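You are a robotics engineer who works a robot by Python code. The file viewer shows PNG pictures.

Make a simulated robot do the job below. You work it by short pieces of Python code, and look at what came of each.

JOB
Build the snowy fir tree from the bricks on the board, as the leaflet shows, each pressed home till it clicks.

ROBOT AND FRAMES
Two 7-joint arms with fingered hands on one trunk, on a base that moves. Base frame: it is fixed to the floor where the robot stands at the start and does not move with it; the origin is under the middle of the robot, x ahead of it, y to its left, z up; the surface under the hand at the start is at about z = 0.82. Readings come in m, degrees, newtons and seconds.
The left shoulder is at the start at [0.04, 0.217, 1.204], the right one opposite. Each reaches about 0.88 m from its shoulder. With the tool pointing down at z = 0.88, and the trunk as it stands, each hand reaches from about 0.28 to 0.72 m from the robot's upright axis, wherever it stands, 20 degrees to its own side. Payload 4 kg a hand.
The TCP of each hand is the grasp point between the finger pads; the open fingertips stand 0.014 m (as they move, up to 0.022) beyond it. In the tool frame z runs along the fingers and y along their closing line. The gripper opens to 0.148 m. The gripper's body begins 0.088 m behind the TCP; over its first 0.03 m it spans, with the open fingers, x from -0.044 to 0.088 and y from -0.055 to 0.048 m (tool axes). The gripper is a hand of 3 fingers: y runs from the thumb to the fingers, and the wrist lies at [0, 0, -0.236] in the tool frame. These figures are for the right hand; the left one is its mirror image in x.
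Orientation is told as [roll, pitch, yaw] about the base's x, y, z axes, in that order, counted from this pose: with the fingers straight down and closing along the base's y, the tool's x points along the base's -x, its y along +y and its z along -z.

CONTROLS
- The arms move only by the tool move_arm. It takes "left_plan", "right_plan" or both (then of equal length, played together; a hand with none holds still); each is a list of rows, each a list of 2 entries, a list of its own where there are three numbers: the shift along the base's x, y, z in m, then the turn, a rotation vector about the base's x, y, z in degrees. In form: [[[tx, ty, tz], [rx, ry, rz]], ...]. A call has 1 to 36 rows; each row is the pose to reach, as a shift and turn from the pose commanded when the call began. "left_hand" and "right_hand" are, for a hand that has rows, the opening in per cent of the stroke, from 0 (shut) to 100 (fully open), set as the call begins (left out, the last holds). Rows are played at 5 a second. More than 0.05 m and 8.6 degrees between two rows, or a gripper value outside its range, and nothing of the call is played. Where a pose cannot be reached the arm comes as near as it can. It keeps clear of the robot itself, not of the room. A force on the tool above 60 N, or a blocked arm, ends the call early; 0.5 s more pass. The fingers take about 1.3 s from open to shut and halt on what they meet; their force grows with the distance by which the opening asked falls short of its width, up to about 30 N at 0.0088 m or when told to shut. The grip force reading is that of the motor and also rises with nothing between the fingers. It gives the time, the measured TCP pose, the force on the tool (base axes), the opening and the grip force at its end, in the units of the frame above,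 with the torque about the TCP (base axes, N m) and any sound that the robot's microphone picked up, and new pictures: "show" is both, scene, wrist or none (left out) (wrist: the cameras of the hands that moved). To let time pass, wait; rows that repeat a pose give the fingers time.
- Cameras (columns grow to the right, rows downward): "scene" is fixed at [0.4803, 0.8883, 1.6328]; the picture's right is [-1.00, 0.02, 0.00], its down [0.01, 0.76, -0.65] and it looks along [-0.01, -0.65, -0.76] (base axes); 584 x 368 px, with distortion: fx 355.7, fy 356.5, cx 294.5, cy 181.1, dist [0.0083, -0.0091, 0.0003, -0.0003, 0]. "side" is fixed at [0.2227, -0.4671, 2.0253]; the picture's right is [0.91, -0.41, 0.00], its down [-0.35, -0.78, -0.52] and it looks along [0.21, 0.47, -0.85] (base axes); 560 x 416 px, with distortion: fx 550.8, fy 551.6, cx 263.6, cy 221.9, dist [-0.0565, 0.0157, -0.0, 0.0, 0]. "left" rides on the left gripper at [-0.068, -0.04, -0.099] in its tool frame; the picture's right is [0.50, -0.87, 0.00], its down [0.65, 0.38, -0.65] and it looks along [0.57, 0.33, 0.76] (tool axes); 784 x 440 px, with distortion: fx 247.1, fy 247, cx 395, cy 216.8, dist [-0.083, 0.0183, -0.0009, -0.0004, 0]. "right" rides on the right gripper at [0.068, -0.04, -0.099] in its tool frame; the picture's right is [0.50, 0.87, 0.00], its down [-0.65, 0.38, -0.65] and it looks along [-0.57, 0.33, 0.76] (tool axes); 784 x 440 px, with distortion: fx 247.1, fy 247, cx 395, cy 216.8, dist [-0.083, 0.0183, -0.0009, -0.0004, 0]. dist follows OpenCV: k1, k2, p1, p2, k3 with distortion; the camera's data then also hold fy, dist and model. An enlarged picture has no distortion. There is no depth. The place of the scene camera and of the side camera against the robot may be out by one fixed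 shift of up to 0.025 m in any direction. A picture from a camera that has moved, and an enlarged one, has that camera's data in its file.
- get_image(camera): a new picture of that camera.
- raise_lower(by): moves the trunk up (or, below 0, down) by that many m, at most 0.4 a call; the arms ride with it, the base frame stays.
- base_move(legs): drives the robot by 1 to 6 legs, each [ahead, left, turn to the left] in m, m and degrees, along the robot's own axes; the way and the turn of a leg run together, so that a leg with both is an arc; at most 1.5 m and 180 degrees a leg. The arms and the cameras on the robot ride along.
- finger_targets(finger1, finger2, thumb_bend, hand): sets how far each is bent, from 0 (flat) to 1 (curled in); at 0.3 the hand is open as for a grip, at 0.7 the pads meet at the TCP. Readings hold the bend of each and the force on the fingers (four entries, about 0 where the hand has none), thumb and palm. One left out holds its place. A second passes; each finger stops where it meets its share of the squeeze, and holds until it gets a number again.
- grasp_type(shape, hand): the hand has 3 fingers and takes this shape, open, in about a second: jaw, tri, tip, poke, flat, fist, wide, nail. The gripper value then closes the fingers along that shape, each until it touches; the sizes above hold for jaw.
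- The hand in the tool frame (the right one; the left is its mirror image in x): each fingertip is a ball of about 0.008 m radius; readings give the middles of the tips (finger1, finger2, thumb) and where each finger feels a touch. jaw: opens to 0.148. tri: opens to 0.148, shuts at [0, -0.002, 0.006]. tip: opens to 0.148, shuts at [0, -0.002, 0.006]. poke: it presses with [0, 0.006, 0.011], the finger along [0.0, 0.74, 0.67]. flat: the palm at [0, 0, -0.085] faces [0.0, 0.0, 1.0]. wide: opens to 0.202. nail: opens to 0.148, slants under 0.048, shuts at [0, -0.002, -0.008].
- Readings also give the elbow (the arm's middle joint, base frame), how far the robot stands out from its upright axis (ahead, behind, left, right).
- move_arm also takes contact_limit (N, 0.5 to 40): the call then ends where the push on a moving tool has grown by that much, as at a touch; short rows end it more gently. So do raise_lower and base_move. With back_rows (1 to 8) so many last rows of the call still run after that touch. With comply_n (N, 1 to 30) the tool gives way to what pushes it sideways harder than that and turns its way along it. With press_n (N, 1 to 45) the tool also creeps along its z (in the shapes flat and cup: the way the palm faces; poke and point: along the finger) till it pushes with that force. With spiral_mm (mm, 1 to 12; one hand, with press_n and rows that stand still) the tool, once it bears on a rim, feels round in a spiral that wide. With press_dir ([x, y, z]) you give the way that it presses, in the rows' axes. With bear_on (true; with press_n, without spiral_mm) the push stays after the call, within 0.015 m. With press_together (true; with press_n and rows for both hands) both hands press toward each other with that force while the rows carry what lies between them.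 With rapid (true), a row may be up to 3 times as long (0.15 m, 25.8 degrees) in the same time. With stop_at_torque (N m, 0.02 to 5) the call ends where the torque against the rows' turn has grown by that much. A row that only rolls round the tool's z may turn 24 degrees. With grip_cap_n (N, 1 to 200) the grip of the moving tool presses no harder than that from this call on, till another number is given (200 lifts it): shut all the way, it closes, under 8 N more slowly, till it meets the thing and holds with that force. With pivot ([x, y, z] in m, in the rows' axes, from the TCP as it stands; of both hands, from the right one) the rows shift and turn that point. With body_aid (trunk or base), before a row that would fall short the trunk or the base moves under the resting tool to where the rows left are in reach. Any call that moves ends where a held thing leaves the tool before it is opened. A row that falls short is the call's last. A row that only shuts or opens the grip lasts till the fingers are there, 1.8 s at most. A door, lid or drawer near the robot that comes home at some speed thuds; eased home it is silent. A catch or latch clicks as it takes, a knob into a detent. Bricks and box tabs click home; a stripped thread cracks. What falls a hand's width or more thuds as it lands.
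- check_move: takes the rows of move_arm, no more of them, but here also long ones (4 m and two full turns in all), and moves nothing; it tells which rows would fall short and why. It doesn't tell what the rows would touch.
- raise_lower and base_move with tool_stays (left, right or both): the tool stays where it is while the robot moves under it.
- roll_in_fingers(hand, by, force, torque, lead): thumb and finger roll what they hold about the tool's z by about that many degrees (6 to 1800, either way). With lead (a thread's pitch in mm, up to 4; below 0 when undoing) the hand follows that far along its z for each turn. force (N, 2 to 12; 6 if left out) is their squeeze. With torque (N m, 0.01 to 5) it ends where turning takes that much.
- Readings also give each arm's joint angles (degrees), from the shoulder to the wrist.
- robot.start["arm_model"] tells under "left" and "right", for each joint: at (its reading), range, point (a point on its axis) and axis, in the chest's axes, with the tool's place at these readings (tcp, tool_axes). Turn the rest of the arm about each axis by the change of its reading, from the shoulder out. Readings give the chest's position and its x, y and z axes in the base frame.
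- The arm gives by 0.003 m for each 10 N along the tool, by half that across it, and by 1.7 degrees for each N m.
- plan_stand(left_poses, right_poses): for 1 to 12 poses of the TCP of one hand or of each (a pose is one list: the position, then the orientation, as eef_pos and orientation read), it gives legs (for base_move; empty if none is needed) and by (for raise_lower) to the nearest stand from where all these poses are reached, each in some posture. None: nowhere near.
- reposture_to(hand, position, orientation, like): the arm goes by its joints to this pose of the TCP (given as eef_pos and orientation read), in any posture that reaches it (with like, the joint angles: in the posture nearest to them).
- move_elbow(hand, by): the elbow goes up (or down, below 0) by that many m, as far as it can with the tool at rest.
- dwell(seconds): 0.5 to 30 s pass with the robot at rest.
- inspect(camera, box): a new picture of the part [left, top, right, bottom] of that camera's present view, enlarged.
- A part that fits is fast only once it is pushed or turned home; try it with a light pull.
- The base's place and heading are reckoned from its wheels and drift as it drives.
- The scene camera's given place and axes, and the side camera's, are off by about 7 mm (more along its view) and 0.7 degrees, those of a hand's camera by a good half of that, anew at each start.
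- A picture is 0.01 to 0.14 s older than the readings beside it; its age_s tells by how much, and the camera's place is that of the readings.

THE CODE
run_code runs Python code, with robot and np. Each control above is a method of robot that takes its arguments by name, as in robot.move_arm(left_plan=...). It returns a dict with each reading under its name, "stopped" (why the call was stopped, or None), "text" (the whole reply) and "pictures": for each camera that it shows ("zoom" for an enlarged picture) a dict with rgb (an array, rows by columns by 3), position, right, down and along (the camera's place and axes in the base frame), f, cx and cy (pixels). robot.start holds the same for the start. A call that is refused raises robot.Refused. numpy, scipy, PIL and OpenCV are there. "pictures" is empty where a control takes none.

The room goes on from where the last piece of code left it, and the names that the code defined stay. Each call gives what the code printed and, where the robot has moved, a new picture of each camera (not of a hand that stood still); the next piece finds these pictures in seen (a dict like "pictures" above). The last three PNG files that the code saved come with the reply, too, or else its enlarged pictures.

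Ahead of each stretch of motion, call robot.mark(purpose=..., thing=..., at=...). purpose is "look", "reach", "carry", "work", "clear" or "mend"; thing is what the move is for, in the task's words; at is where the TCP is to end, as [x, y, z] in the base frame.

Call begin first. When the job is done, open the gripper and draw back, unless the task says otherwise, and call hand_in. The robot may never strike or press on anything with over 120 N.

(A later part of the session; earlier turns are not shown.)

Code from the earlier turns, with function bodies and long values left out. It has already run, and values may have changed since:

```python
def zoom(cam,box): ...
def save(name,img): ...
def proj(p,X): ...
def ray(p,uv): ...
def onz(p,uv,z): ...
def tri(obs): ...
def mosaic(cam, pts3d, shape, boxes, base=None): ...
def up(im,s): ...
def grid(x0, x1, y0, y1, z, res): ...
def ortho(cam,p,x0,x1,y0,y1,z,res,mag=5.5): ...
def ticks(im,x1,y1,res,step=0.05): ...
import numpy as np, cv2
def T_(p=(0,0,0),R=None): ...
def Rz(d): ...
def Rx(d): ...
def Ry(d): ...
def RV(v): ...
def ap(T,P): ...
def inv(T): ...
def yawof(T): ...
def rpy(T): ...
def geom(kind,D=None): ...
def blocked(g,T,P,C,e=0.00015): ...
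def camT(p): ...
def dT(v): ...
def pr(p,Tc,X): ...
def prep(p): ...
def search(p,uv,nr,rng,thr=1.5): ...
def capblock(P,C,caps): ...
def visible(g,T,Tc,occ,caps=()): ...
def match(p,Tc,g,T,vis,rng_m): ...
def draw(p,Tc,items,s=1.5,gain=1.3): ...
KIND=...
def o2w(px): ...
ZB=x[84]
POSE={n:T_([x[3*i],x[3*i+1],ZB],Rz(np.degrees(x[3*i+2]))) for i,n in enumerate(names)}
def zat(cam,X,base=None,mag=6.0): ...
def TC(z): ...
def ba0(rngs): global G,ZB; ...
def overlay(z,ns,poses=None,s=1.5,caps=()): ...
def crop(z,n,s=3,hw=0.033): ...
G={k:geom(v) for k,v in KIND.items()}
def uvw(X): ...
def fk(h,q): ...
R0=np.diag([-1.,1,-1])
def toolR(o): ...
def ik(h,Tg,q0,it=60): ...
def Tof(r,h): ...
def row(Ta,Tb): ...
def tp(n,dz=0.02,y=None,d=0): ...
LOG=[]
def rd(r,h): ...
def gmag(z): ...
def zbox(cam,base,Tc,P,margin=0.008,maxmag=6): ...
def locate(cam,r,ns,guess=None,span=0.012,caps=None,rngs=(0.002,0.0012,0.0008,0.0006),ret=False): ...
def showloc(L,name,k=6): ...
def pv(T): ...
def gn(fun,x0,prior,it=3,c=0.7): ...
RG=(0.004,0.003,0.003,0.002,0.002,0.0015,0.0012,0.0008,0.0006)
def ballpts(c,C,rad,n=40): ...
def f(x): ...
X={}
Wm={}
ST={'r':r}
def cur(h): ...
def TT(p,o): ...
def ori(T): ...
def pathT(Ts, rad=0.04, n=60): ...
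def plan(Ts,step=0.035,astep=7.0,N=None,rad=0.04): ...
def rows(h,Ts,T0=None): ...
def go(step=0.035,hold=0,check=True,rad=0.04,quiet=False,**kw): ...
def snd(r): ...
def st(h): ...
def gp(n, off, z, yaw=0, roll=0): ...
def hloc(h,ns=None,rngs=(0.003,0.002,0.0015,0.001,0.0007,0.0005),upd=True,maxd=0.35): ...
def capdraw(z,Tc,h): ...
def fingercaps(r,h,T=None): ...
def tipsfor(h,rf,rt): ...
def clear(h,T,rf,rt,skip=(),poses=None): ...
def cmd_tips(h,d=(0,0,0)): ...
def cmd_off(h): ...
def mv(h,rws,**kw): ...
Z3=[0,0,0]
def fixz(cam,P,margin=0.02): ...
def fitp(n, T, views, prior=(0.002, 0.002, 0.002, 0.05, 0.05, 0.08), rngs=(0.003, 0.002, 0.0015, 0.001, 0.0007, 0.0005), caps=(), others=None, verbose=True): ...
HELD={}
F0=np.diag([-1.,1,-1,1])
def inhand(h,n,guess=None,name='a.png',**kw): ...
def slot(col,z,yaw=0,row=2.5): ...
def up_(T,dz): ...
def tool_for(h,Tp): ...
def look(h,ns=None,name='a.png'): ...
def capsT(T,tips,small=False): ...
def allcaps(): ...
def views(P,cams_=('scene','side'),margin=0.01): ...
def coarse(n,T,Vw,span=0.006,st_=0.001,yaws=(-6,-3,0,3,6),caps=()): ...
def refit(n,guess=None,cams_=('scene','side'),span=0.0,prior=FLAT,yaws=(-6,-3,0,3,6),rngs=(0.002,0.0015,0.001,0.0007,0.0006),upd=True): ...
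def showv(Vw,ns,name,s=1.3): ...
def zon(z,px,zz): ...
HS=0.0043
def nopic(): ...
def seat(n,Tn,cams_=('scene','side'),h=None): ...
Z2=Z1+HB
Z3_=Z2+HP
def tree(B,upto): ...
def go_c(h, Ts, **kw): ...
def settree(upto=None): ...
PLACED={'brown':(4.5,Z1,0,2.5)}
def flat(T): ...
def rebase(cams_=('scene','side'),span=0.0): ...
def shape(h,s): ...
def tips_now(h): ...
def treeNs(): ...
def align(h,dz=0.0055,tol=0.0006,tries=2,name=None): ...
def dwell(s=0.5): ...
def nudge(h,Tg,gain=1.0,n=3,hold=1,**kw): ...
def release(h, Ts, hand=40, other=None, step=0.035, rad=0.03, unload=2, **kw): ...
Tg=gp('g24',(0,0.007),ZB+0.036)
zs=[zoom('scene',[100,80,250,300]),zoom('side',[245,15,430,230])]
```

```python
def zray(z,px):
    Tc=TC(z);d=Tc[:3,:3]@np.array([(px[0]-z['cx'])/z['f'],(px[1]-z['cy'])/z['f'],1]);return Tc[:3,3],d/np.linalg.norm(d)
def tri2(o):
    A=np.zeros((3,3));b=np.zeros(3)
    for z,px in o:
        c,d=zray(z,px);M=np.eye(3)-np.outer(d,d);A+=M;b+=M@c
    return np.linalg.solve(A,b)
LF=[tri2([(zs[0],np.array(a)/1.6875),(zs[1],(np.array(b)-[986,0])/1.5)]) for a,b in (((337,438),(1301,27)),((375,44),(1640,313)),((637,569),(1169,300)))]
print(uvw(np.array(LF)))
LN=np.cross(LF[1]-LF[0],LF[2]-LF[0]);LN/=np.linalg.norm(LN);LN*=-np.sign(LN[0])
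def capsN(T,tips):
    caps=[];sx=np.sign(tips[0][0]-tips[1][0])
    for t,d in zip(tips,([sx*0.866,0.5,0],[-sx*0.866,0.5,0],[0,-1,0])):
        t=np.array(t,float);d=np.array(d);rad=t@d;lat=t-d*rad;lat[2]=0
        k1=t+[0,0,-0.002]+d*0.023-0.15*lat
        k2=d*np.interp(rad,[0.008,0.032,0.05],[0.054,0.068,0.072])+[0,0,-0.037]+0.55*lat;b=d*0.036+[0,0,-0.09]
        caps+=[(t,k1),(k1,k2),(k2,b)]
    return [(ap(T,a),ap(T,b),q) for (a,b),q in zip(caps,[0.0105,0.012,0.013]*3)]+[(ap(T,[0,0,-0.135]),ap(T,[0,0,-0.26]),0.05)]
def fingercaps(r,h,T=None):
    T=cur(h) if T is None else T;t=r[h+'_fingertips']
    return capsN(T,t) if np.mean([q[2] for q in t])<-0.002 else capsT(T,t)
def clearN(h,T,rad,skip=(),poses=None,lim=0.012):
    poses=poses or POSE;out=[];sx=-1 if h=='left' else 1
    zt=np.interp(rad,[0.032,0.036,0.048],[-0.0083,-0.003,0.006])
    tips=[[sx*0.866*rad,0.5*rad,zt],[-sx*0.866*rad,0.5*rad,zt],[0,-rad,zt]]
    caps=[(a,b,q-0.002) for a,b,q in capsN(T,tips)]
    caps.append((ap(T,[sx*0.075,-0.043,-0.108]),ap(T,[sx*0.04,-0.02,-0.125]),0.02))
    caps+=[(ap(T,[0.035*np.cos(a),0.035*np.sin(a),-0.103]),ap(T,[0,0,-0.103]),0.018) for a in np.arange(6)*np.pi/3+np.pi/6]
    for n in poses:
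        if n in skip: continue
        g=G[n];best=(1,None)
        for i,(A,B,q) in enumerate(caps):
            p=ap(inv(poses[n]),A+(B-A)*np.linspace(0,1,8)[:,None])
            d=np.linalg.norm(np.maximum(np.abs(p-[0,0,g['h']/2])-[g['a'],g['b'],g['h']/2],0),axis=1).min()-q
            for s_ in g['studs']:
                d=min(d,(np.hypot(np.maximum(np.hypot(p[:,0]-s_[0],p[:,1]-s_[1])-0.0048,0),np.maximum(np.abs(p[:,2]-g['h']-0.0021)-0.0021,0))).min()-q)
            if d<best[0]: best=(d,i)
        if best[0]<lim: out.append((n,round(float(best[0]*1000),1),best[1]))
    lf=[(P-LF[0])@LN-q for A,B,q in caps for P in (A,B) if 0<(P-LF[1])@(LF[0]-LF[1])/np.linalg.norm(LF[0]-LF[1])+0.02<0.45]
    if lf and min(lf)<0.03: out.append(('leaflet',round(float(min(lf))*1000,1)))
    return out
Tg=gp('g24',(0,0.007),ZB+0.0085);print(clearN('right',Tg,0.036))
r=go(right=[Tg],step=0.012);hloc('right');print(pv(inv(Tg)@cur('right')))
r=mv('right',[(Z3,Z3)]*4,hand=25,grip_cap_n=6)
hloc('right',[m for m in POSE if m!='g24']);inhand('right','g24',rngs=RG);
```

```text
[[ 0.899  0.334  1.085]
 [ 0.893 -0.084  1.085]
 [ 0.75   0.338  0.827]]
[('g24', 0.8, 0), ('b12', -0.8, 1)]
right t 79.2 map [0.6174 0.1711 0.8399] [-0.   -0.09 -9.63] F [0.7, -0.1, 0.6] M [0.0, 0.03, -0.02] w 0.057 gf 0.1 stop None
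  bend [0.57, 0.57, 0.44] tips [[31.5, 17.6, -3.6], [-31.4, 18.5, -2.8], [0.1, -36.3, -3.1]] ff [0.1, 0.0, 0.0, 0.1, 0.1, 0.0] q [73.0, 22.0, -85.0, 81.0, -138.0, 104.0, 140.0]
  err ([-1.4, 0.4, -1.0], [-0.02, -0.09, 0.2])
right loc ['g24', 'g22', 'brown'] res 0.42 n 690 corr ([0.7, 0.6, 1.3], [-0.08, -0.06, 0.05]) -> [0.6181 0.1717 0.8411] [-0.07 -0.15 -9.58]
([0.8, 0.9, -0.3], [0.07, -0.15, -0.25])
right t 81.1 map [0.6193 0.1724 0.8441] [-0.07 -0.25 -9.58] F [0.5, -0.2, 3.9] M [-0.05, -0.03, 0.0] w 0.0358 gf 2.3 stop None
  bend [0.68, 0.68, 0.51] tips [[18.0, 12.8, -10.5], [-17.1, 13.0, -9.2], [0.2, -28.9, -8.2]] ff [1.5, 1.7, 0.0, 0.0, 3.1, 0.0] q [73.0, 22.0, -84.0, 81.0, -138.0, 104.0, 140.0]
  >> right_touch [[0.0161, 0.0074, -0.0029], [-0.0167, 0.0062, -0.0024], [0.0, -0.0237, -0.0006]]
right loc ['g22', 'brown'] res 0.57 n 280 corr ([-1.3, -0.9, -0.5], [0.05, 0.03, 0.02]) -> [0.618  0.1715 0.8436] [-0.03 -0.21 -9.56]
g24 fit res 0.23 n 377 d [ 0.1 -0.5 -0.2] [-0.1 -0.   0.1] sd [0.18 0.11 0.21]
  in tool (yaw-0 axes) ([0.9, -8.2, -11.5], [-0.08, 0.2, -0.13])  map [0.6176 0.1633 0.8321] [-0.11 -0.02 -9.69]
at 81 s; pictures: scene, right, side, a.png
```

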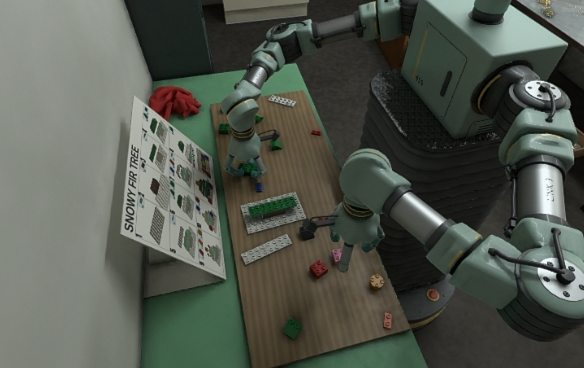

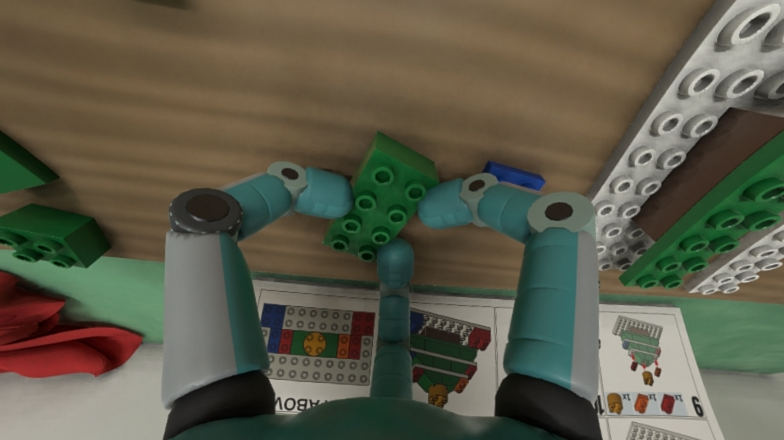

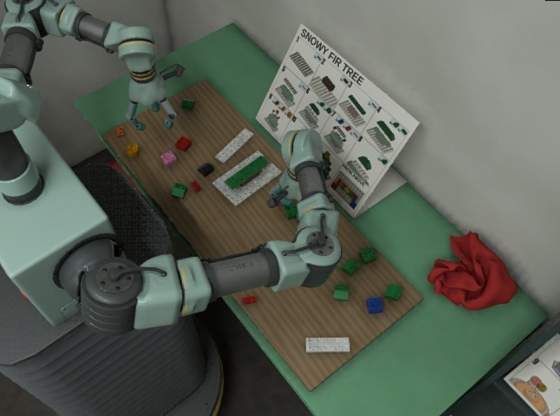

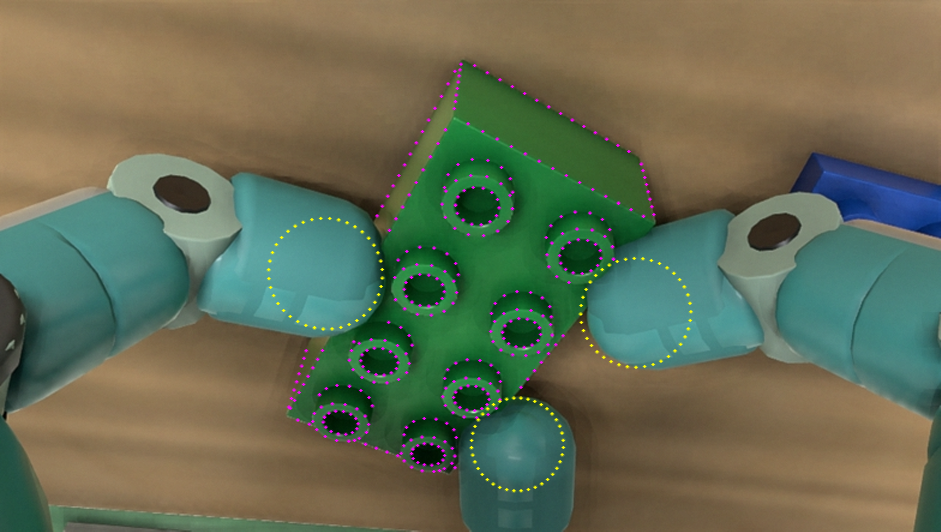

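```python
TGT=slot(4.5,Z3_)
robot.mark(purpose='carry',thing='green 2x4 brick',at=tool_for('right',TGT)[:3,3].tolist())
HELD['right']=('g24',T_([0,0,0.0025])@HELD['right'][1])
Th=tool_for('right',up_(TGT,0.011))
w1=cur('right').copy();w1[2,3]=Th[2,3]+0.016
r=go(right=[w1,up_(Th,0.018),Th],rad=0.03,step=0.035,hold=1)
L,e=look('right',treeNs())
```

```text
right t 83.4 map [0.5365 0.3199 0.887 ] [ 0.16  0.05 17.14] F [-0.7, 0.0, 0.1] M [0.01, 0.01, -0.03] w 0.0335 gf 0.4 stop None
  bend [0.66, 0.67, 0.52] tips [[20.0, 13.1, -8.2], [-18.5, 12.7, -8.3], [0.9, -29.4, -7.1]] ff [1.4, 1.7, 0.1, 0.1, 3.0, 0.0] q [79.0, 2.0, -89.0, 76.0, -135.0, 107.0, 128.0]
  err ([-2.1, -1.7, -2.4], [0.0, 0.26, -0.32])
  >> right_touch [[0.0184, 0.0073, -0.0009], [-0.0179, 0.0067, 0.0001], [0.0011, -0.0242, -0.0003]]
right loc ['base', 'g28'] res 0.84 n 759 corr ([0.9, 0.8, 0.9], [-0.04, -0.02, -0.21]) -> [0.5374 0.3208 0.8878] [ 0.12  0.05 16.92]
g24 fit res 0.22 n 376 d [ 0.3  0.2 -2.4] [ 1.5 -0.3  0. ] sd [0.19 0.09 0.23]
  in tool (yaw-0 axes) ([1.3, -7.8, -16.4], [1.42, -0.14, -0.12])  map [0.5409 0.3137 0.8714] [ 1.54 -0.09 16.8 ]
  vs target ([-1.1, -0.0, 7.0], [1.54, -0.1, -0.53])
at 83 s; pictures: scene, right, side, a.png
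```

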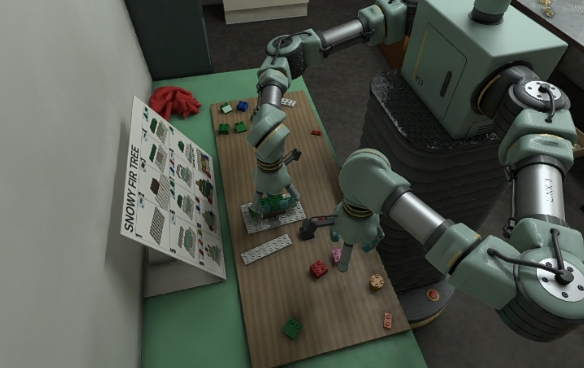

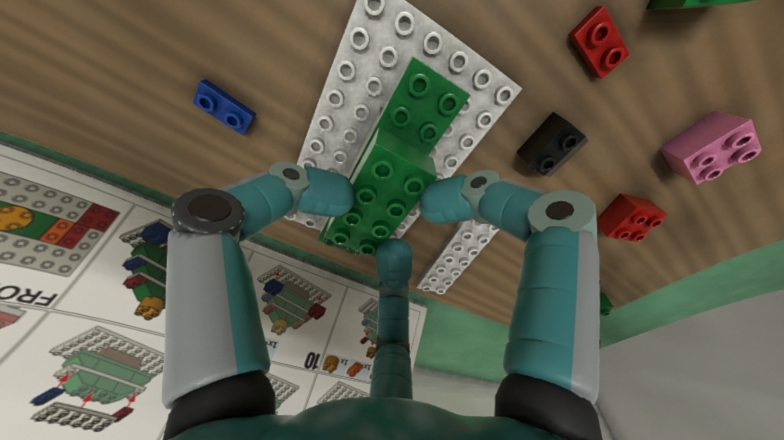

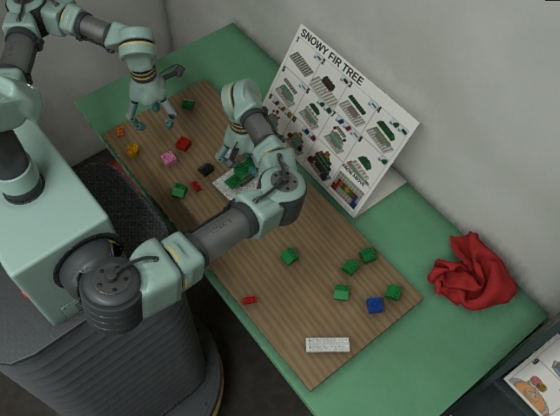

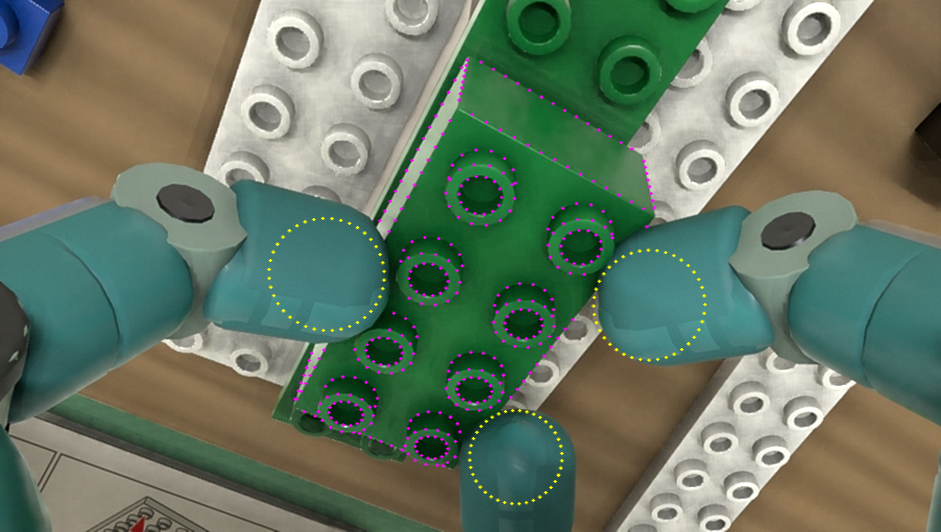

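```python
_h=open('vis.py').read()
def hloc(h,ns=None,rngs=(0.004,0.003,0.003,0.002,0.002,0.0015,0.001,0.0007,0.0005),upd=True,maxd=0.3,good=0.45):
    base=robot.get_image(camera=h)['pictures'][h];T0=cur(h);Tc=T0@X[h];caps=fingercaps(ST['r'],h);Vs=[]
    for n in (ns or POSE):
        if np.linalg.norm(POSE[n][:3,3]-Tc[:3,3])>maxd: continue
        v=visible(G[n],POSE[n],Tc,[(G[m],POSE[m]) for m in POSE if m!=n],caps)
        if v.sum()<30: continue
        z=zbox(h,base,Tc,ap(POSE[n],G[n]['P'][v]),0.006)
        if z: Vs.append((n,z,v))
    best=None
    for s0 in [(0,0,0)]+[tuple(0.002*s*np.eye(3)[i]) for i in range(3) for s in (1,-1)]:
        x=np.r_[s0,0,0,0.]
        for rg in (rngs if not any(s0) else rngs[3:]):
            M=[(n,z,match(z,T0@dT(x)@X[h],G[n],POSE[n],v,rg)) for n,z,v in Vs];M=[m for m in M if m[2]]
            def fun(x):
                Tc=T0@dT(x)@X[h]
                return (np.concatenate([((pr(z,Tc,ap(POSE[n],G[n]['P'][m['idx']]))-m['q'])*m['nr']).sum(1) for n,z,m in M]),np.concatenate([m['w'] for n,z,m in M])/16)
            x,res,cov=gn(fun,x,np.array([0.003]*3+[0.003,0.003,0.005]))
        sc=(abs(res)<0.7).sum()
        if best is None or sc>best[0]: best=(sc,x,res,M)
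        if np.median(abs(best[2]))<good: break
    sc,x,res,M=best
    T=T0@dT(x);L=dict(cam=h,Tc=T@X[h],Tt=Tof(ST['r'],h),Vs=Vs,res=np.median(abs(res)))
    print(h,'loc',[n for n,z,m in M],'res',L['res'].round(2),'n',len(res),'corr',((T[:3,3]-T0[:3,3])*1e3).round(1),'->',T[:3,3].round(4),ori(T).tolist())
    if upd: Wm[h]=T@inv(Tof(ST['r'],h))
    return L
L,e=look('right',treeNs(),name=None);showloc(L,'a.png',3)
```

```text
right loc ['base', 'brown', 'g28'] res 0.3 n 918 corr [ 1.7  1.1 -1.6] -> [0.5391 0.3219 0.8862] [0.17, 0.03, 16.9]
g24 fit res 0.2 n 376 d [ 0.  0. -0.] [ 0. -0.  0.] sd [0.18 0.09 0.22]
  in tool (yaw-0 axes) ([1.3, -7.7, -16.5], [1.46, -0.17, -0.11])  map [0.5426 0.3149 0.8697] [ 1.63 -0.13 16.79]
  vs target ([0.8, 0.6, 5.4], [1.63, -0.14, -0.54])
at 83 s; pictures: a.png
```

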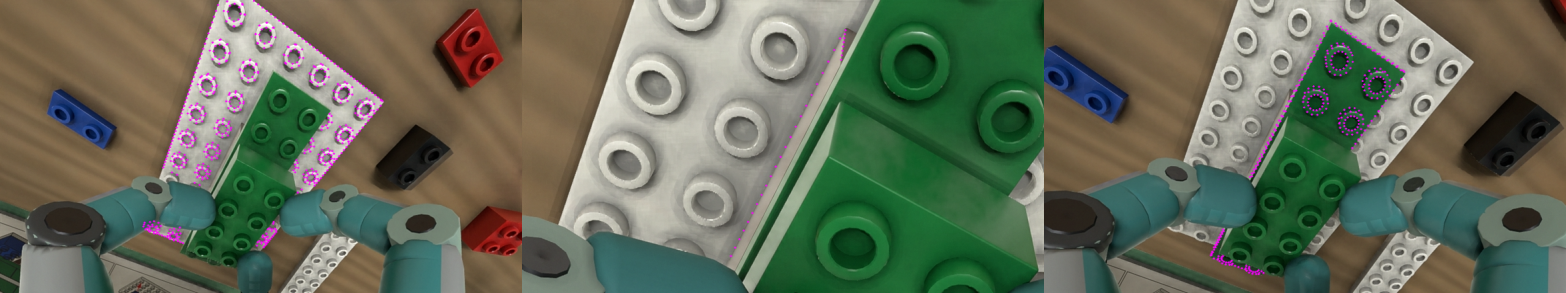

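```python
def seatit(h,dz=0.0005):
    r=nudge(h,tool_for(h,up_(TGT,dz)),1.0,n=4)
    L,e=look(h,treeNs(),name=None);return e
def push(h,depth,step=0.0015):
    n=int(np.ceil(depth/step));r=mv(h,[([0,0,-depth*(i+1)/n],Z3) for i in range(n)]);return r.get('heard')
robot.mark(purpose='work',thing='green 2x4 brick',at=tool_for('right',TGT)[:3,3].tolist())
e=seatit('right')
if np.hypot(e[0,3],e[1,3])<0.0005 and e[2,3]<0.0040:
    push('right',0.012);L,e=look('right',treeNs())
else: nopic()
```

```text
nudge [-0.8 -0.4 -5.1] [-1.6  -0.34  0.54] F [2.0, -0.4, 5.1] ff [2.1, 1.9, 0.0, 0.0, 6.3, 0.0] None None
right loc ['base', 'brown', 'g28'] res 0.29 n 933 corr [-0.8 -1.8  0.4] -> [0.5383 0.3228 0.8841] [-1.51, -0.08, 17.52]
g24 fit res 0.21 n 364 d [0.1 0.  0.6] [-0.9  0.1 -0.1] sd [0.19 0.09 0.23]
  in tool (yaw-0 axes) ([1.4, -7.9, -15.8], [0.52, -0.1, -0.23])  map [0.5422 0.3154 0.8685] [-0.99 -0.18 17.29]
  vs target ([0.5, 1.1, 4.2], [-0.99, -0.18, -0.04])
at 85 s; pictures: scene, side, n.png
```

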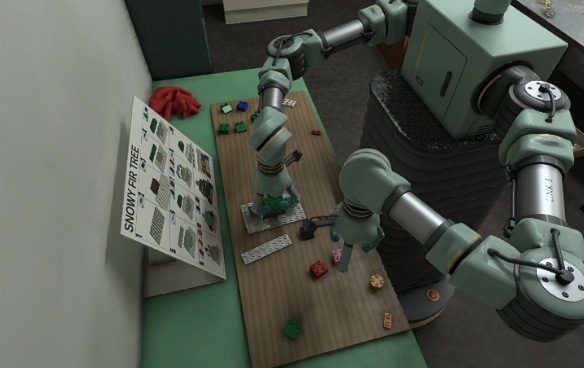

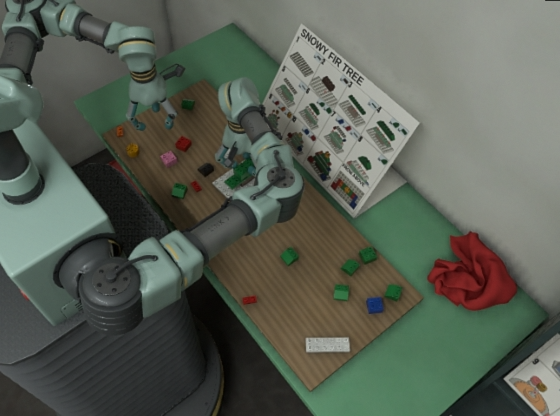

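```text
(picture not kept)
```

```python
def slide(h,e,lift=0.001,gain=1.2,down=0.0):
    d=-gain*(TGT[:3,:3]@np.array([e[0,3],e[1,3],0]));d=inv(Wm[h])[:3,:3]@d
    rw=[d*0.3+[0,0,lift],d*0.8+[0,0,lift],d+[0,0,lift*0.3],d+[0,0,-down]]
    r=robot.move_arm(**{h+'_plan':[[list(map(float,a)),Z3] for a in rw]});ST['r']=r;LOG.append(r)
    print('slide',(d*1e3).round(1),'F',r[h+'_force'],'ff',r[h+'_finger forces'],r['stopped'],r.get('heard'))
    L,e=look(h,treeNs(),name=None);return e
e=slide('right',e);nopic()
```

```text
slide [-0.2 -1.5  0. ] F [-0.8, 1.1, 2.4] ff [2.4, 2.2, 0.1, 0.0, 4.1, 0.0] None None
right loc ['base', 'brown', 'g28'] res 0.29 n 918 corr [0.4 0.7 0.6] -> [0.5383 0.3212 0.8838] [-1.33, 0.01, 17.58]
g24 fit res 0.23 n 365 d [-0.   0.2 -0.2] [ 0.8 -0.4 -0.1] sd [0.2  0.09 0.24]
  in tool (yaw-0 axes) ([1.5, -7.5, -16.0], [1.33, -0.46, -0.31])  map [0.5421 0.3141 0.8679] [-1.000e-02 -4.500e-01  1.728e+01]
  vs target ([0.1, -0.0, 3.6], [-0.01, -0.45, -0.05])
at 86 s; pictures: scene, side, n.png
```

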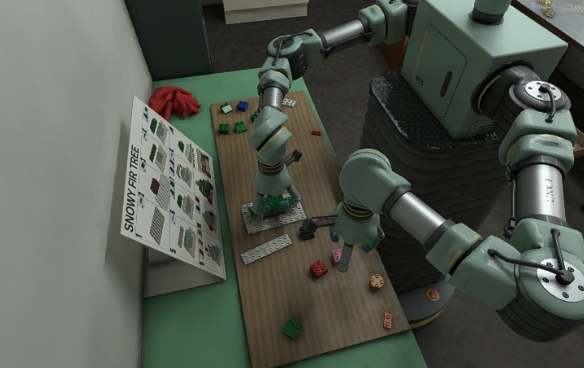

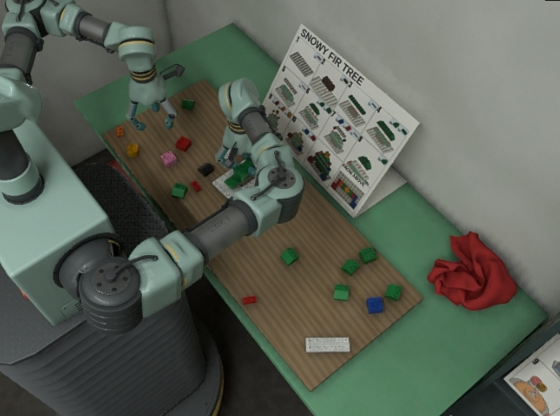

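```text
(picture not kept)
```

```python
hd=push('right',0.0135);L,e=look('right',treeNs())
```

```text
right t 88.2 map [0.539  0.3196 0.8775] [-1.83 -0.19 17.28] F [0.0, -4.7, 18.1] M [-0.27, -0.09, -0.02] w 0.0366 gf 1.5 stop None
  bend [0.67, 0.67, 0.5] tips [[18.9, 14.6, -8.4], [-17.7, 13.6, -8.7], [0.1, -29.5, -8.8]] ff [4.0, 4.2, 0.0, 0.0, 19.9, 0.0] q [79.0, 1.0, -90.0, 74.0, -135.0, 107.0, 127.0]
  >> right_touch [[0.017, 0.0073, -0.0008], [-0.0163, 0.0078, -0.0008], [0.0001, -0.0248, -0.0031]]
right loc ['base', 'brown', 'g28'] res 0.27 n 913 corr [ 0.   0.1 -0.3] -> [0.5391 0.3197 0.8772] [-1.83, -0.18, 17.3]
g24 fit res 1.08 n 315 d [-0.5  0.8  1. ] [5.7 5.4 0.6] sd [0.25 0.11 0.3 ]
  in tool (yaw-0 axes) ([0.1, -5.8, -15.0], [6.99, 4.92, 0.36])  map [0.541  0.3138 0.8624] [ 5.18  4.73 17.81]
  vs target ([-1.0, -0.0, -1.9], [5.16, 4.74, 0.26])
at 88 s; pictures: scene, right, side, a.png
```

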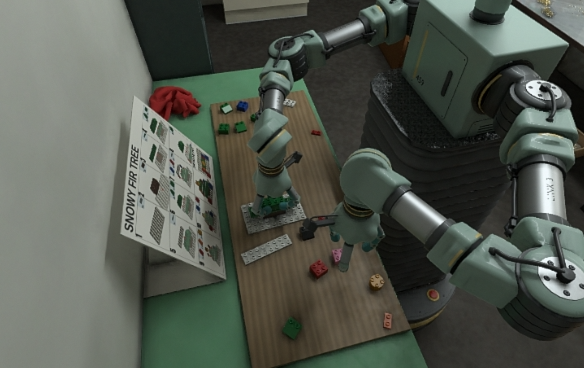

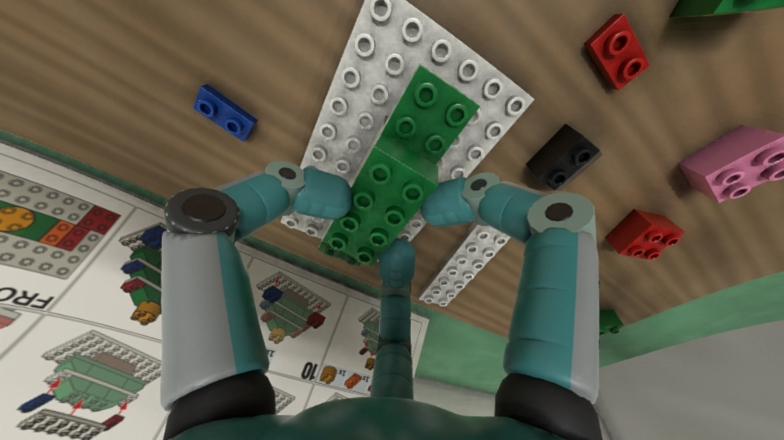

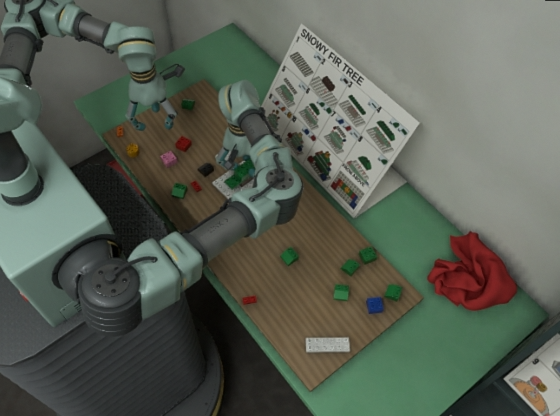

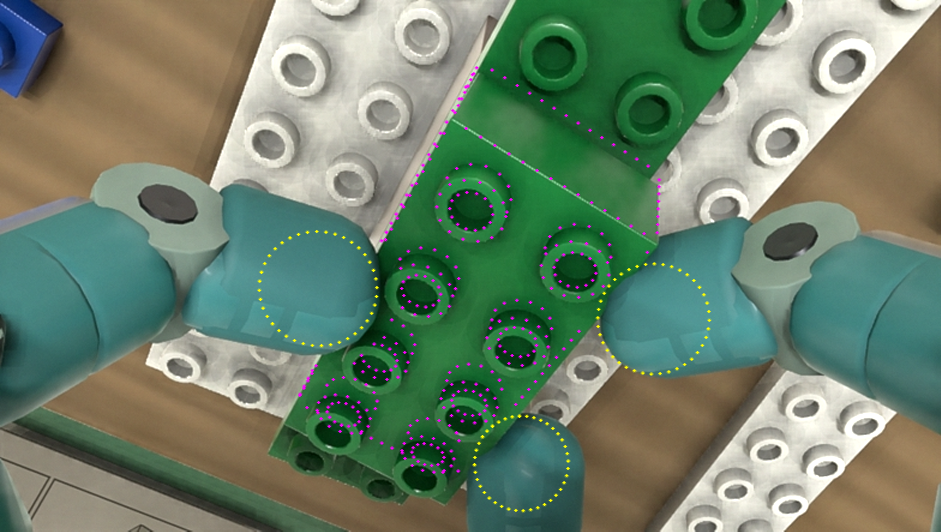

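```python
def seat3(n,h,guess=None):
    Vw,T=refit(n,guess=guess if guess is not None else up_(TGT,0.0015),cams_=('scene','side',h),prior=(0.001,0.001,0.003,0.15,0.1,0.03),rngs=(0.003,0.002,0.0015,0.001,0.0007,0.0006))
    e=inv(TGT)@T;print('  seat',n,pv(e),'in tool',pv(F0@inv(cur(h))@T));
    if h in HELD: HELD[h]=(n,inv(cur(h))@T)
    return Vw,e
refit('base',upd=False)
Vw,e=seat3('g24','right');showv(Vw,['g24'],'a.png',1.0)
```

```text
base fit res 0.17 n 1325 d [-0.3  0.5  0. ] [-0. -0. -0.] sd [0.06 0.07 0.  ]
    [0.5415 0.3145 0.8324] [ 0.   -0.   17.33]
g24 fit res 0.56 n 879 d [-0.  -1.2  0.6] [ 6.8 -0.1 -0. ] sd [0.09 0.06 0.1 ]
    [0.542  0.314  0.8665] [ 6.85 -0.12 17.28]
  seat g24 ([-0.0, -0.1, 2.1], [6.85, -0.13, -0.04]) in tool ([1.1, -5.9, -10.9], [8.68, 0.05, -0.03])
at 88 s; pictures: a.png
```

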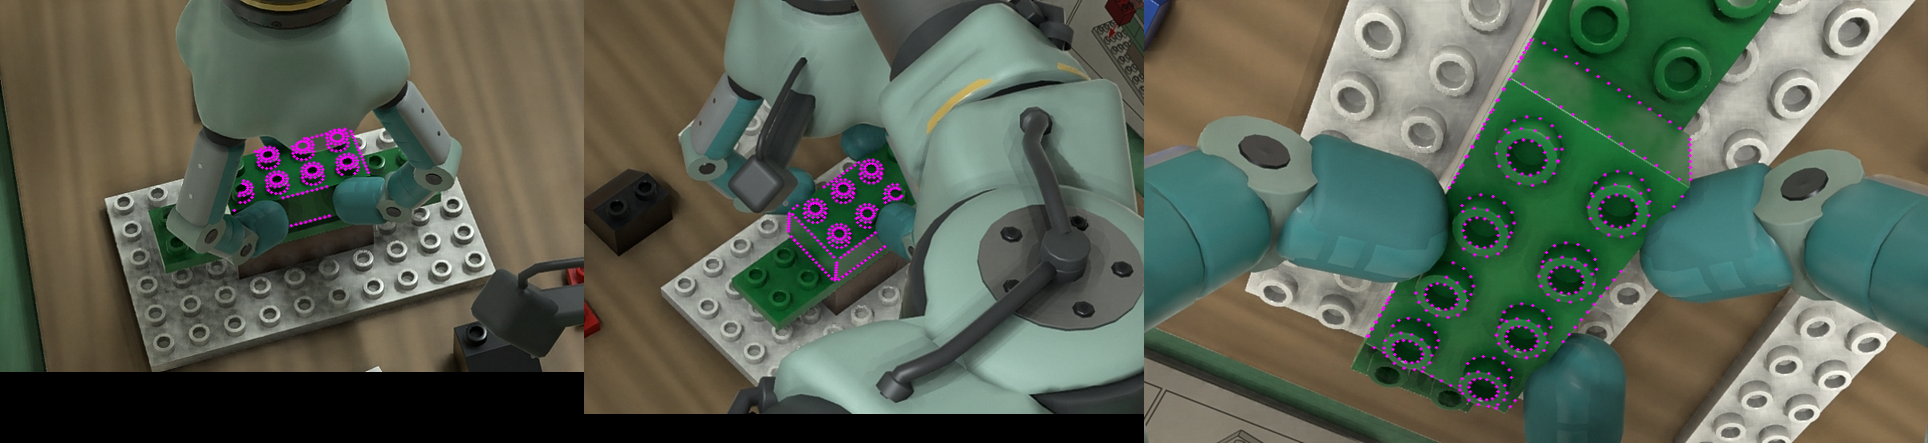

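```python
def toppose(Tp,n,off=(0,0),yaw=0,dz=0): return Tp@T_([off[0],off[1],G[n]['h']+0.0004+HS-0.001+dz],Rz(yaw)@R0)
Tp=toppose(TGT,'g24',(0,0.003))
robot.mark(purpose='work',thing='green 2x4 brick',at=Tp[:3,3].tolist())
r=release('right',[up_(Tp,0.015)],hand=35,step=0.012)
r=go(right=[up_(Tp,0.007)],right_hand=4,step=0.003,hold=1)
hloc('right',treeNs());print(pv(inv(Tp)@cur('right')))
Vw,e=seat3('g24','right',POSE['g24']);showv(Vw,[],'a.png',1.0)
```

```text
right t 90.1 map [0.542  0.3177 0.9021] [ 0.57  0.32 17.51] F [0.0, -0.1, -0.1] M [-0.02, 0.02, 0.0] w 0.0522 gf 0.0 stop None
  bend [0.59, 0.59, 0.48] tips [[29.2, 17.1, -4.6], [-30.6, 17.5, -5.6], [0.6, -33.4, -6.2]] ff [0.1, 0.0, 0.0, 0.0, 0.0, 0.0] q [81.0, 3.0, -88.0, 77.0, -133.0, 108.0, 126.0]
right t 91.8 map [0.5389 0.3169 0.8932] [ 0.47  0.12 17.61] F [-0.1, -0.5, -1.1] M [-0.02, -0.01, -0.03] w 0.0061 gf 0.1 stop None
  bend [0.73, 0.73, 0.62] tips [[10.5, 4.4, -8.0], [-9.3, 5.3, -8.7], [-0.5, -10.8, -7.8]] ff [0.1, 0.0, 0.0, 0.1, 0.0, 0.1] q [80.0, 4.0, -89.0, 78.0, -134.0, 107.0, 127.0]
  err ([-2.2, -0.1, -0.6], [0.41, 0.26, 0.27])
right loc ['base', 'brown', 'g28'] res 0.26 n 902 corr [ 1.  -0.4  0.1] -> [0.5399 0.3165 0.8933] [0.44, 0.1, 17.59]
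([1.3, -0.1, -6.5], [-0.44, 0.1, -0.26])
g24 fit res 0.69 n 445 d [ 0.2  0.5 -0.1] [ 1.8 -0.1  0.4] sd [0.12 0.1  0.18]
    [0.5419 0.3148 0.8665] [ 8.62 -0.31 17.61]
  seat g24 ([0.2, 0.7, 2.1], [8.62, -0.29, 0.3]) in tool ([1.5, -2.4, -26.8], [8.18, -0.41, 0.05])
at 92 s; pictures: scene, right, side, a.png
```

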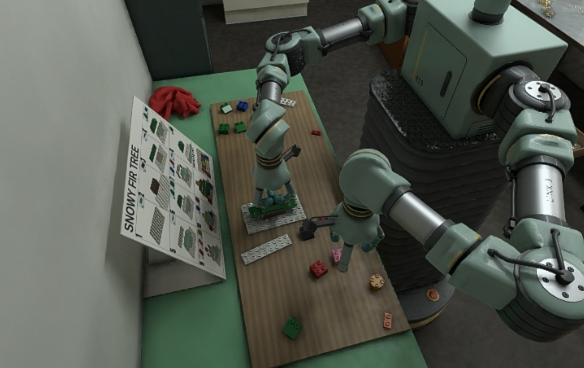

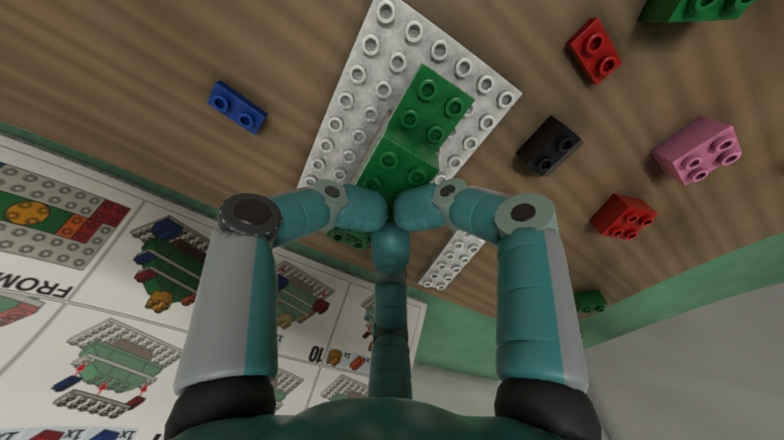

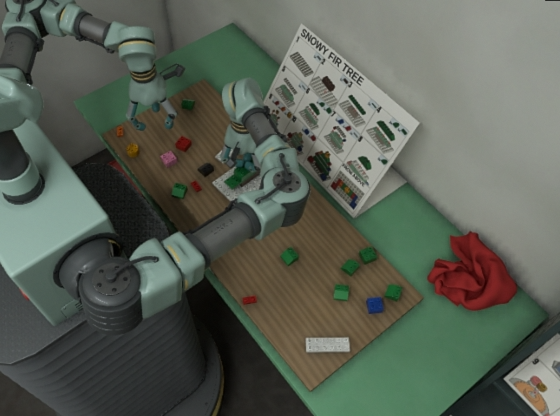

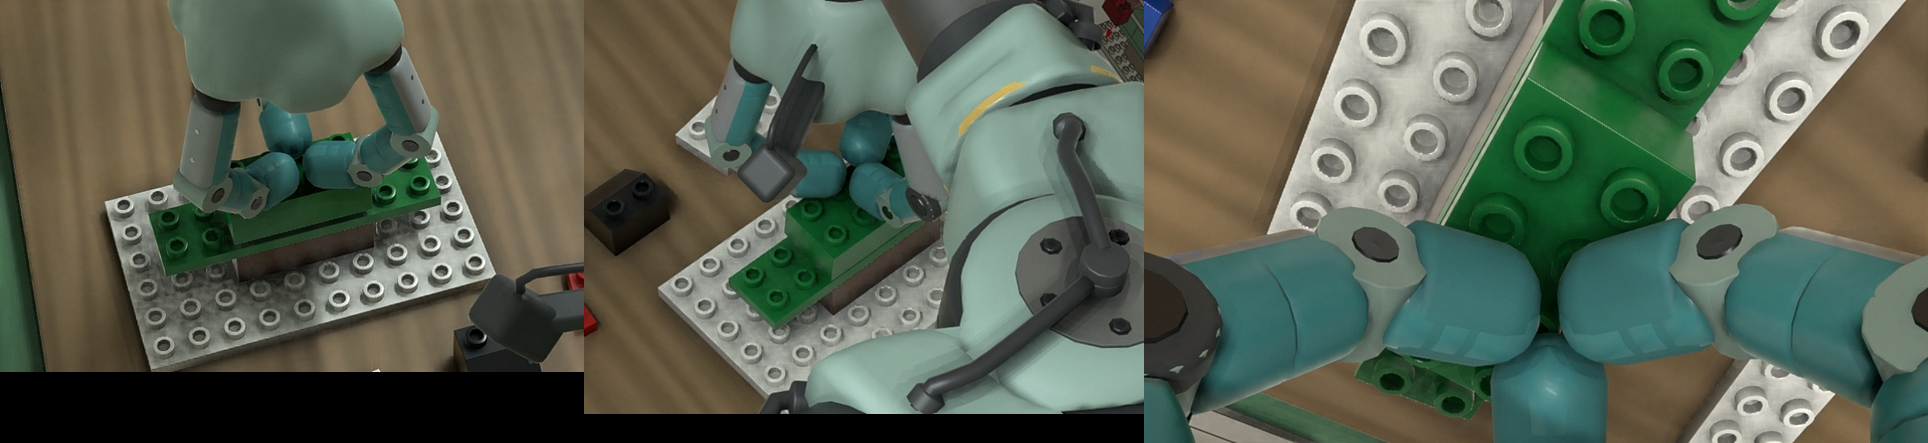

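```python
def seat3(n,h,guess=None,reb=True):
    global TGT
    rel=inv(POSE['base'])@TGT;g=inv(TGT)@(guess if guess is not None else up_(TGT,0.001))
    if reb:
        POSE[n]=TGT@g;rebase();TGT=POSE['base']@rel;POSE[n]=TGT@g
        if h: hloc(h,treeNs())
    Vw,T=refit(n,guess=TGT@g,cams_=('scene','side')+((h,) if h else ()),prior=(0.001,0.001,0.003,0.15,0.1,0.03),rngs=(0.003,0.002,0.0015,0.001,0.0007,0.0006))
    e=inv(TGT)@T;print('  SEAT',n,pv(e))
    if h in HELD: HELD[h]=(n,inv(cur(h))@T)
    return Vw,e
hd=push('right',0.014,0.002)
Vw,e=seat3('g24','right');showv(Vw,[],'a.png',1.0)
```

```text
right t 93.8 map [0.5397 0.3182 0.8877] [ 0.14 -0.2  17.69] F [-2.6, 3.0, 15.1] M [0.04, 0.03, 0.02] w 0.0064 gf 0.1 stop None
  bend [0.74, 0.74, 0.62] tips [[7.6, 6.2, -8.8], [-7.8, 5.9, -8.5], [0.1, -9.9, -9.1]] ff [6.8, 6.3, 0.1, 0.0, 1.6, 0.0] q [79.0, 3.0, -88.0, 76.0, -135.0, 107.0, 126.0]
  >> right_touch [[0.0078, 0.0055, -0.0024], [-0.0083, 0.006, -0.0004], [0.0041, -0.0095, -0.0025]]
base fit res 0.16 n 1451 d [-0.3  0.6  0. ] [-0. -0.  0.] sd [0.06 0.06 0.  ]
    [0.5415 0.3146 0.8324] [-0.   -0.   17.34]
right loc ['base', 'brown', 'g28'] res 0.25 n 895 corr [-0.8  0.7 -1.5] -> [0.5389 0.3189 0.8862] [0.16, -0.16, 17.69]
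g24 fit res 0.4 n 469 d [ 0.1 -0.1 -0.1] [-0.4 -0.1 -0.1] sd [0.12 0.09 0.16]
    [0.5417 0.3145 0.8653] [-0.37 -0.1  17.22]
  SEAT g24 ([0.1, -0.2, 0.9], [-0.37, -0.1, -0.11])
at 94 s; pictures: scene, right, side, a.png
```

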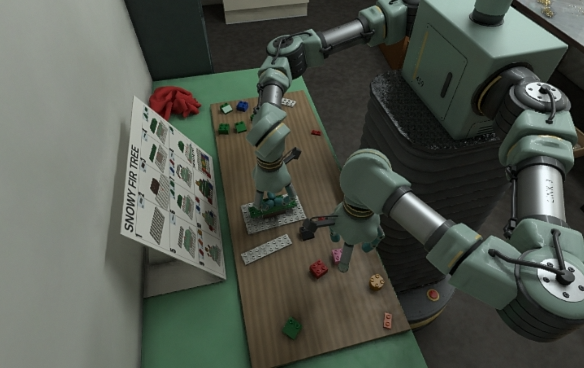

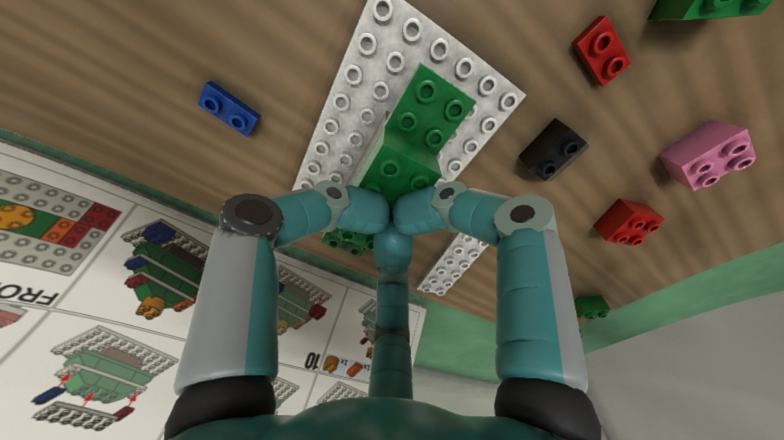

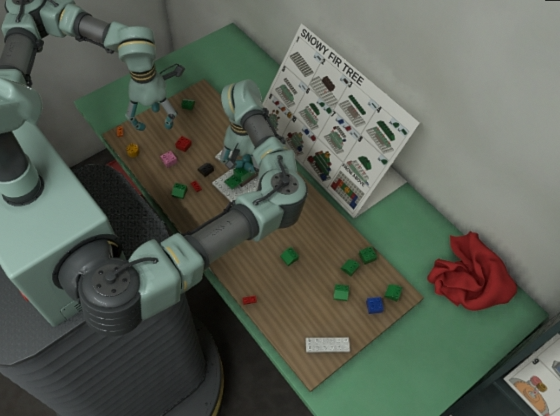

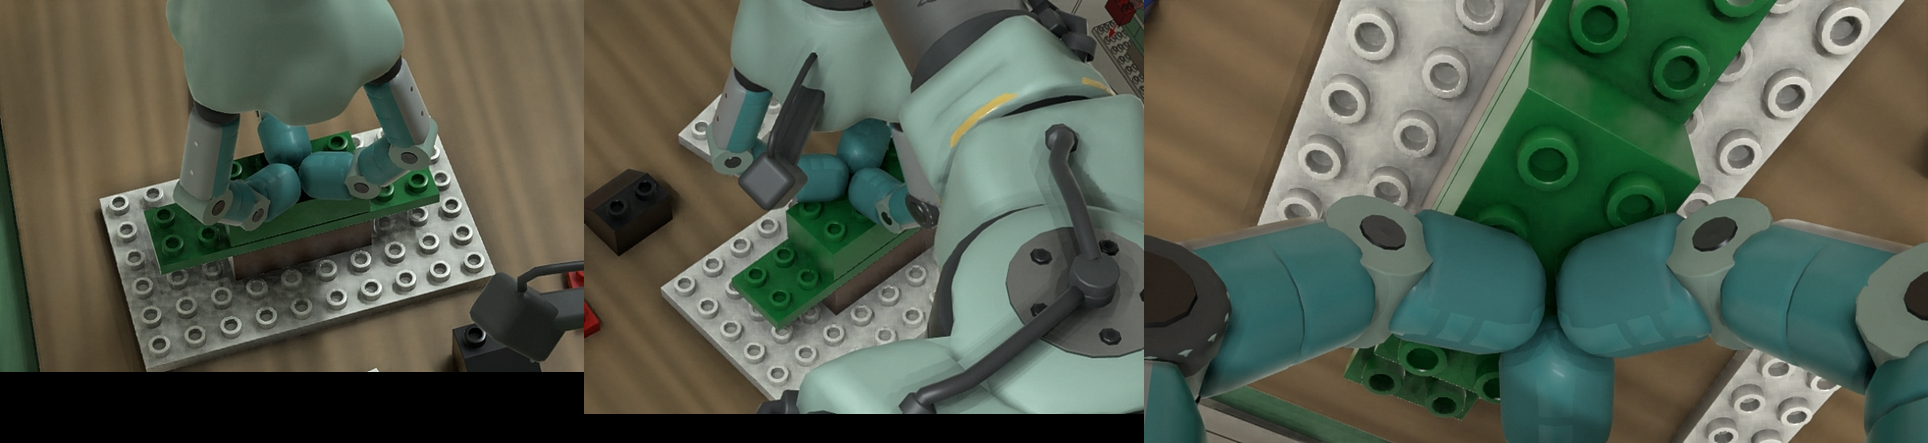

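```python
r=mv('right',[(Z3,Z3)]*5,press_n=30)
Vw,e=seat3('g24','right');nopic()
```

```text
right t 95.5 map [0.5399 0.3198 0.8847] [ 0.26 -0.26 17.69] F [-3.9, 1.2, 31.9] M [-0.01, 0.05, -0.01] w 0.0061 gf 0.0 stop None
  bend [0.74, 0.74, 0.62] tips [[8.1, 4.5, -9.1], [-8.4, 4.9, -8.7], [-0.2, -11.4, -9.1]] ff [11.0, 9.9, 0.1, 0.0, 10.0, 0.1] q [79.0, 3.0, -88.0, 76.0, -135.0, 107.0, 126.0]
  >> right_touch [[0.0079, 0.0053, -0.0017], [-0.0086, 0.0055, -0.0001], [0.0036, -0.0105, -0.0014]]
  >> heard click
base fit res 0.17 n 1436 d [ 0.  -0.1 -0. ] [-0. -0.  0.] sd [0.06 0.06 0.  ]
    [0.5416 0.3146 0.8324] [-0.   -0.   17.35]
right loc ['base', 'brown', 'g28'] res 0.26 n 885 corr [-0.9 -0.3  0.7] -> [0.539  0.3195 0.8854] [0.27, -0.25, 17.7]
g24 fit res 0.42 n 445 d [ 0.1 -0.  -1. ] [-0.5 -0.3 -0.1] sd [0.12 0.11 0.18]
    [0.5418 0.3145 0.8644] [-0.46 -0.31 17.28]
  SEAT g24 ([0.2, -0.1, 0.0], [-0.46, -0.31, -0.07])
at 95 s; pictures: scene, side, n.png
```

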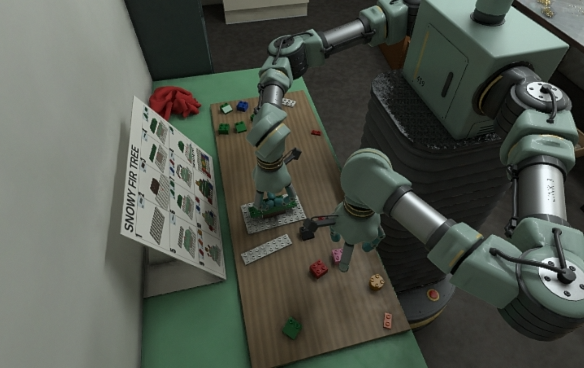

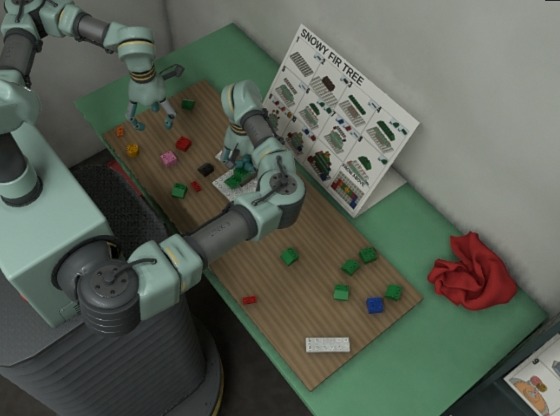

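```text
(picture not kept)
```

```python
PLACED['g24']=(4.5,Z3_,0,2.5);settree()
def pinch(Tp,sgn,xg,zn,tilt=0):
    # two-finger pinch across the piece's y; sgn=+1: thumb at the piece's -x end. xg: contact along x, zn: nail height over the piece's bottom
    return Tp@T_([xg,0,zn-0.001],Rz(-90*sgn)@Rx(tilt))@T_([0,-0.0137,0],R0)
for h,ns in (('right',['sA','sB','sC','sD','g22','b22','b12','rR']),('left',['sE','sF','rL','o12','r22','yel'])):
    for n in ns:
        for rot in ((0,90) if n in('g22','b22','r22','yel') else (0,)):
            for sgn in (1,-1):
                pl=KIND[n][0]=='plate'
                T=pinch(POSE[n]@T_(R=Rz(rot)),sgn,0.004 if KIND[n][0]=='slope' else 0,0.0 if pl else 0.007)
                print(n,rot,sgn,'yaw',round(ori(T)[2]),clearN(h,T,0.030,[n],lim=0.006))
nopic()
```

```text
sA 0 1 yaw -79 []
sA 0 -1 yaw 101 []
sB 0 1 yaw -32 []
sB 0 -1 yaw 148 [('b22', 1.5, 1), ('sC', -10.0, 7)]
sC 0 1 yaw -156 [('g22', -10.0, 1), ('sB', -5.2, 4)]
sC 0 -1 yaw 24 [('g22', -8.2, 4)]
sD 0 1 yaw -139 []
sD 0 -1 yaw 41 [('b22', -7.6, 1)]
g22 0 1 yaw -92 [('sC', -10.0, 7)]
g22 0 -1 yaw 88 []
g22 90 1 yaw -2 [('sC', -7.8, 1)]
g22 90 -1 yaw 178 [('sC', -10.0, 4)]
b22 0 1 yaw -109 []
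b22 0 -1 yaw 71 [('sD', -1.5, 6)]
b22 90 1 yaw -19 [('sB', 3.0, 1), ('sD', -10.0, 4)]
b22 90 -1 yaw 161 []
b12 0 1 yaw -85 [('base', -1.6, 1)]
b12 0 -1 yaw 95 [('base', -5.9, 4)]
rR 0 1 yaw 166 []
rR 0 -1 yaw -14 []
sE 0 1 yaw -42 [('rL', -1.8, 1)]
sE 0 -1 yaw 138 []
sF 0 1 yaw 144 []
sF 0 -1 yaw -36 []
rL 0 1 yaw -81 [('sE', -8.5, 6)]
rL 0 -1 yaw 99 [('base', 1.4, 7)]
o12 0 1 yaw -105 []
o12 0 -1 yaw 75 []
r22 0 1 yaw -55 [('pink', -10.0, 7)]
r22 0 -1 yaw 125 []
r22 90 1 yaw 35 [('pink', -10.0, 4)]
r22 90 -1 yaw -145 [('pink', -4.4, 1)]
yel 0 1 yaw -57 []
yel 0 -1 yaw 123 []
yel 90 1 yaw 33 []
yel 90 -1 yaw -147 []
at 95 s; pictures: n.png
```

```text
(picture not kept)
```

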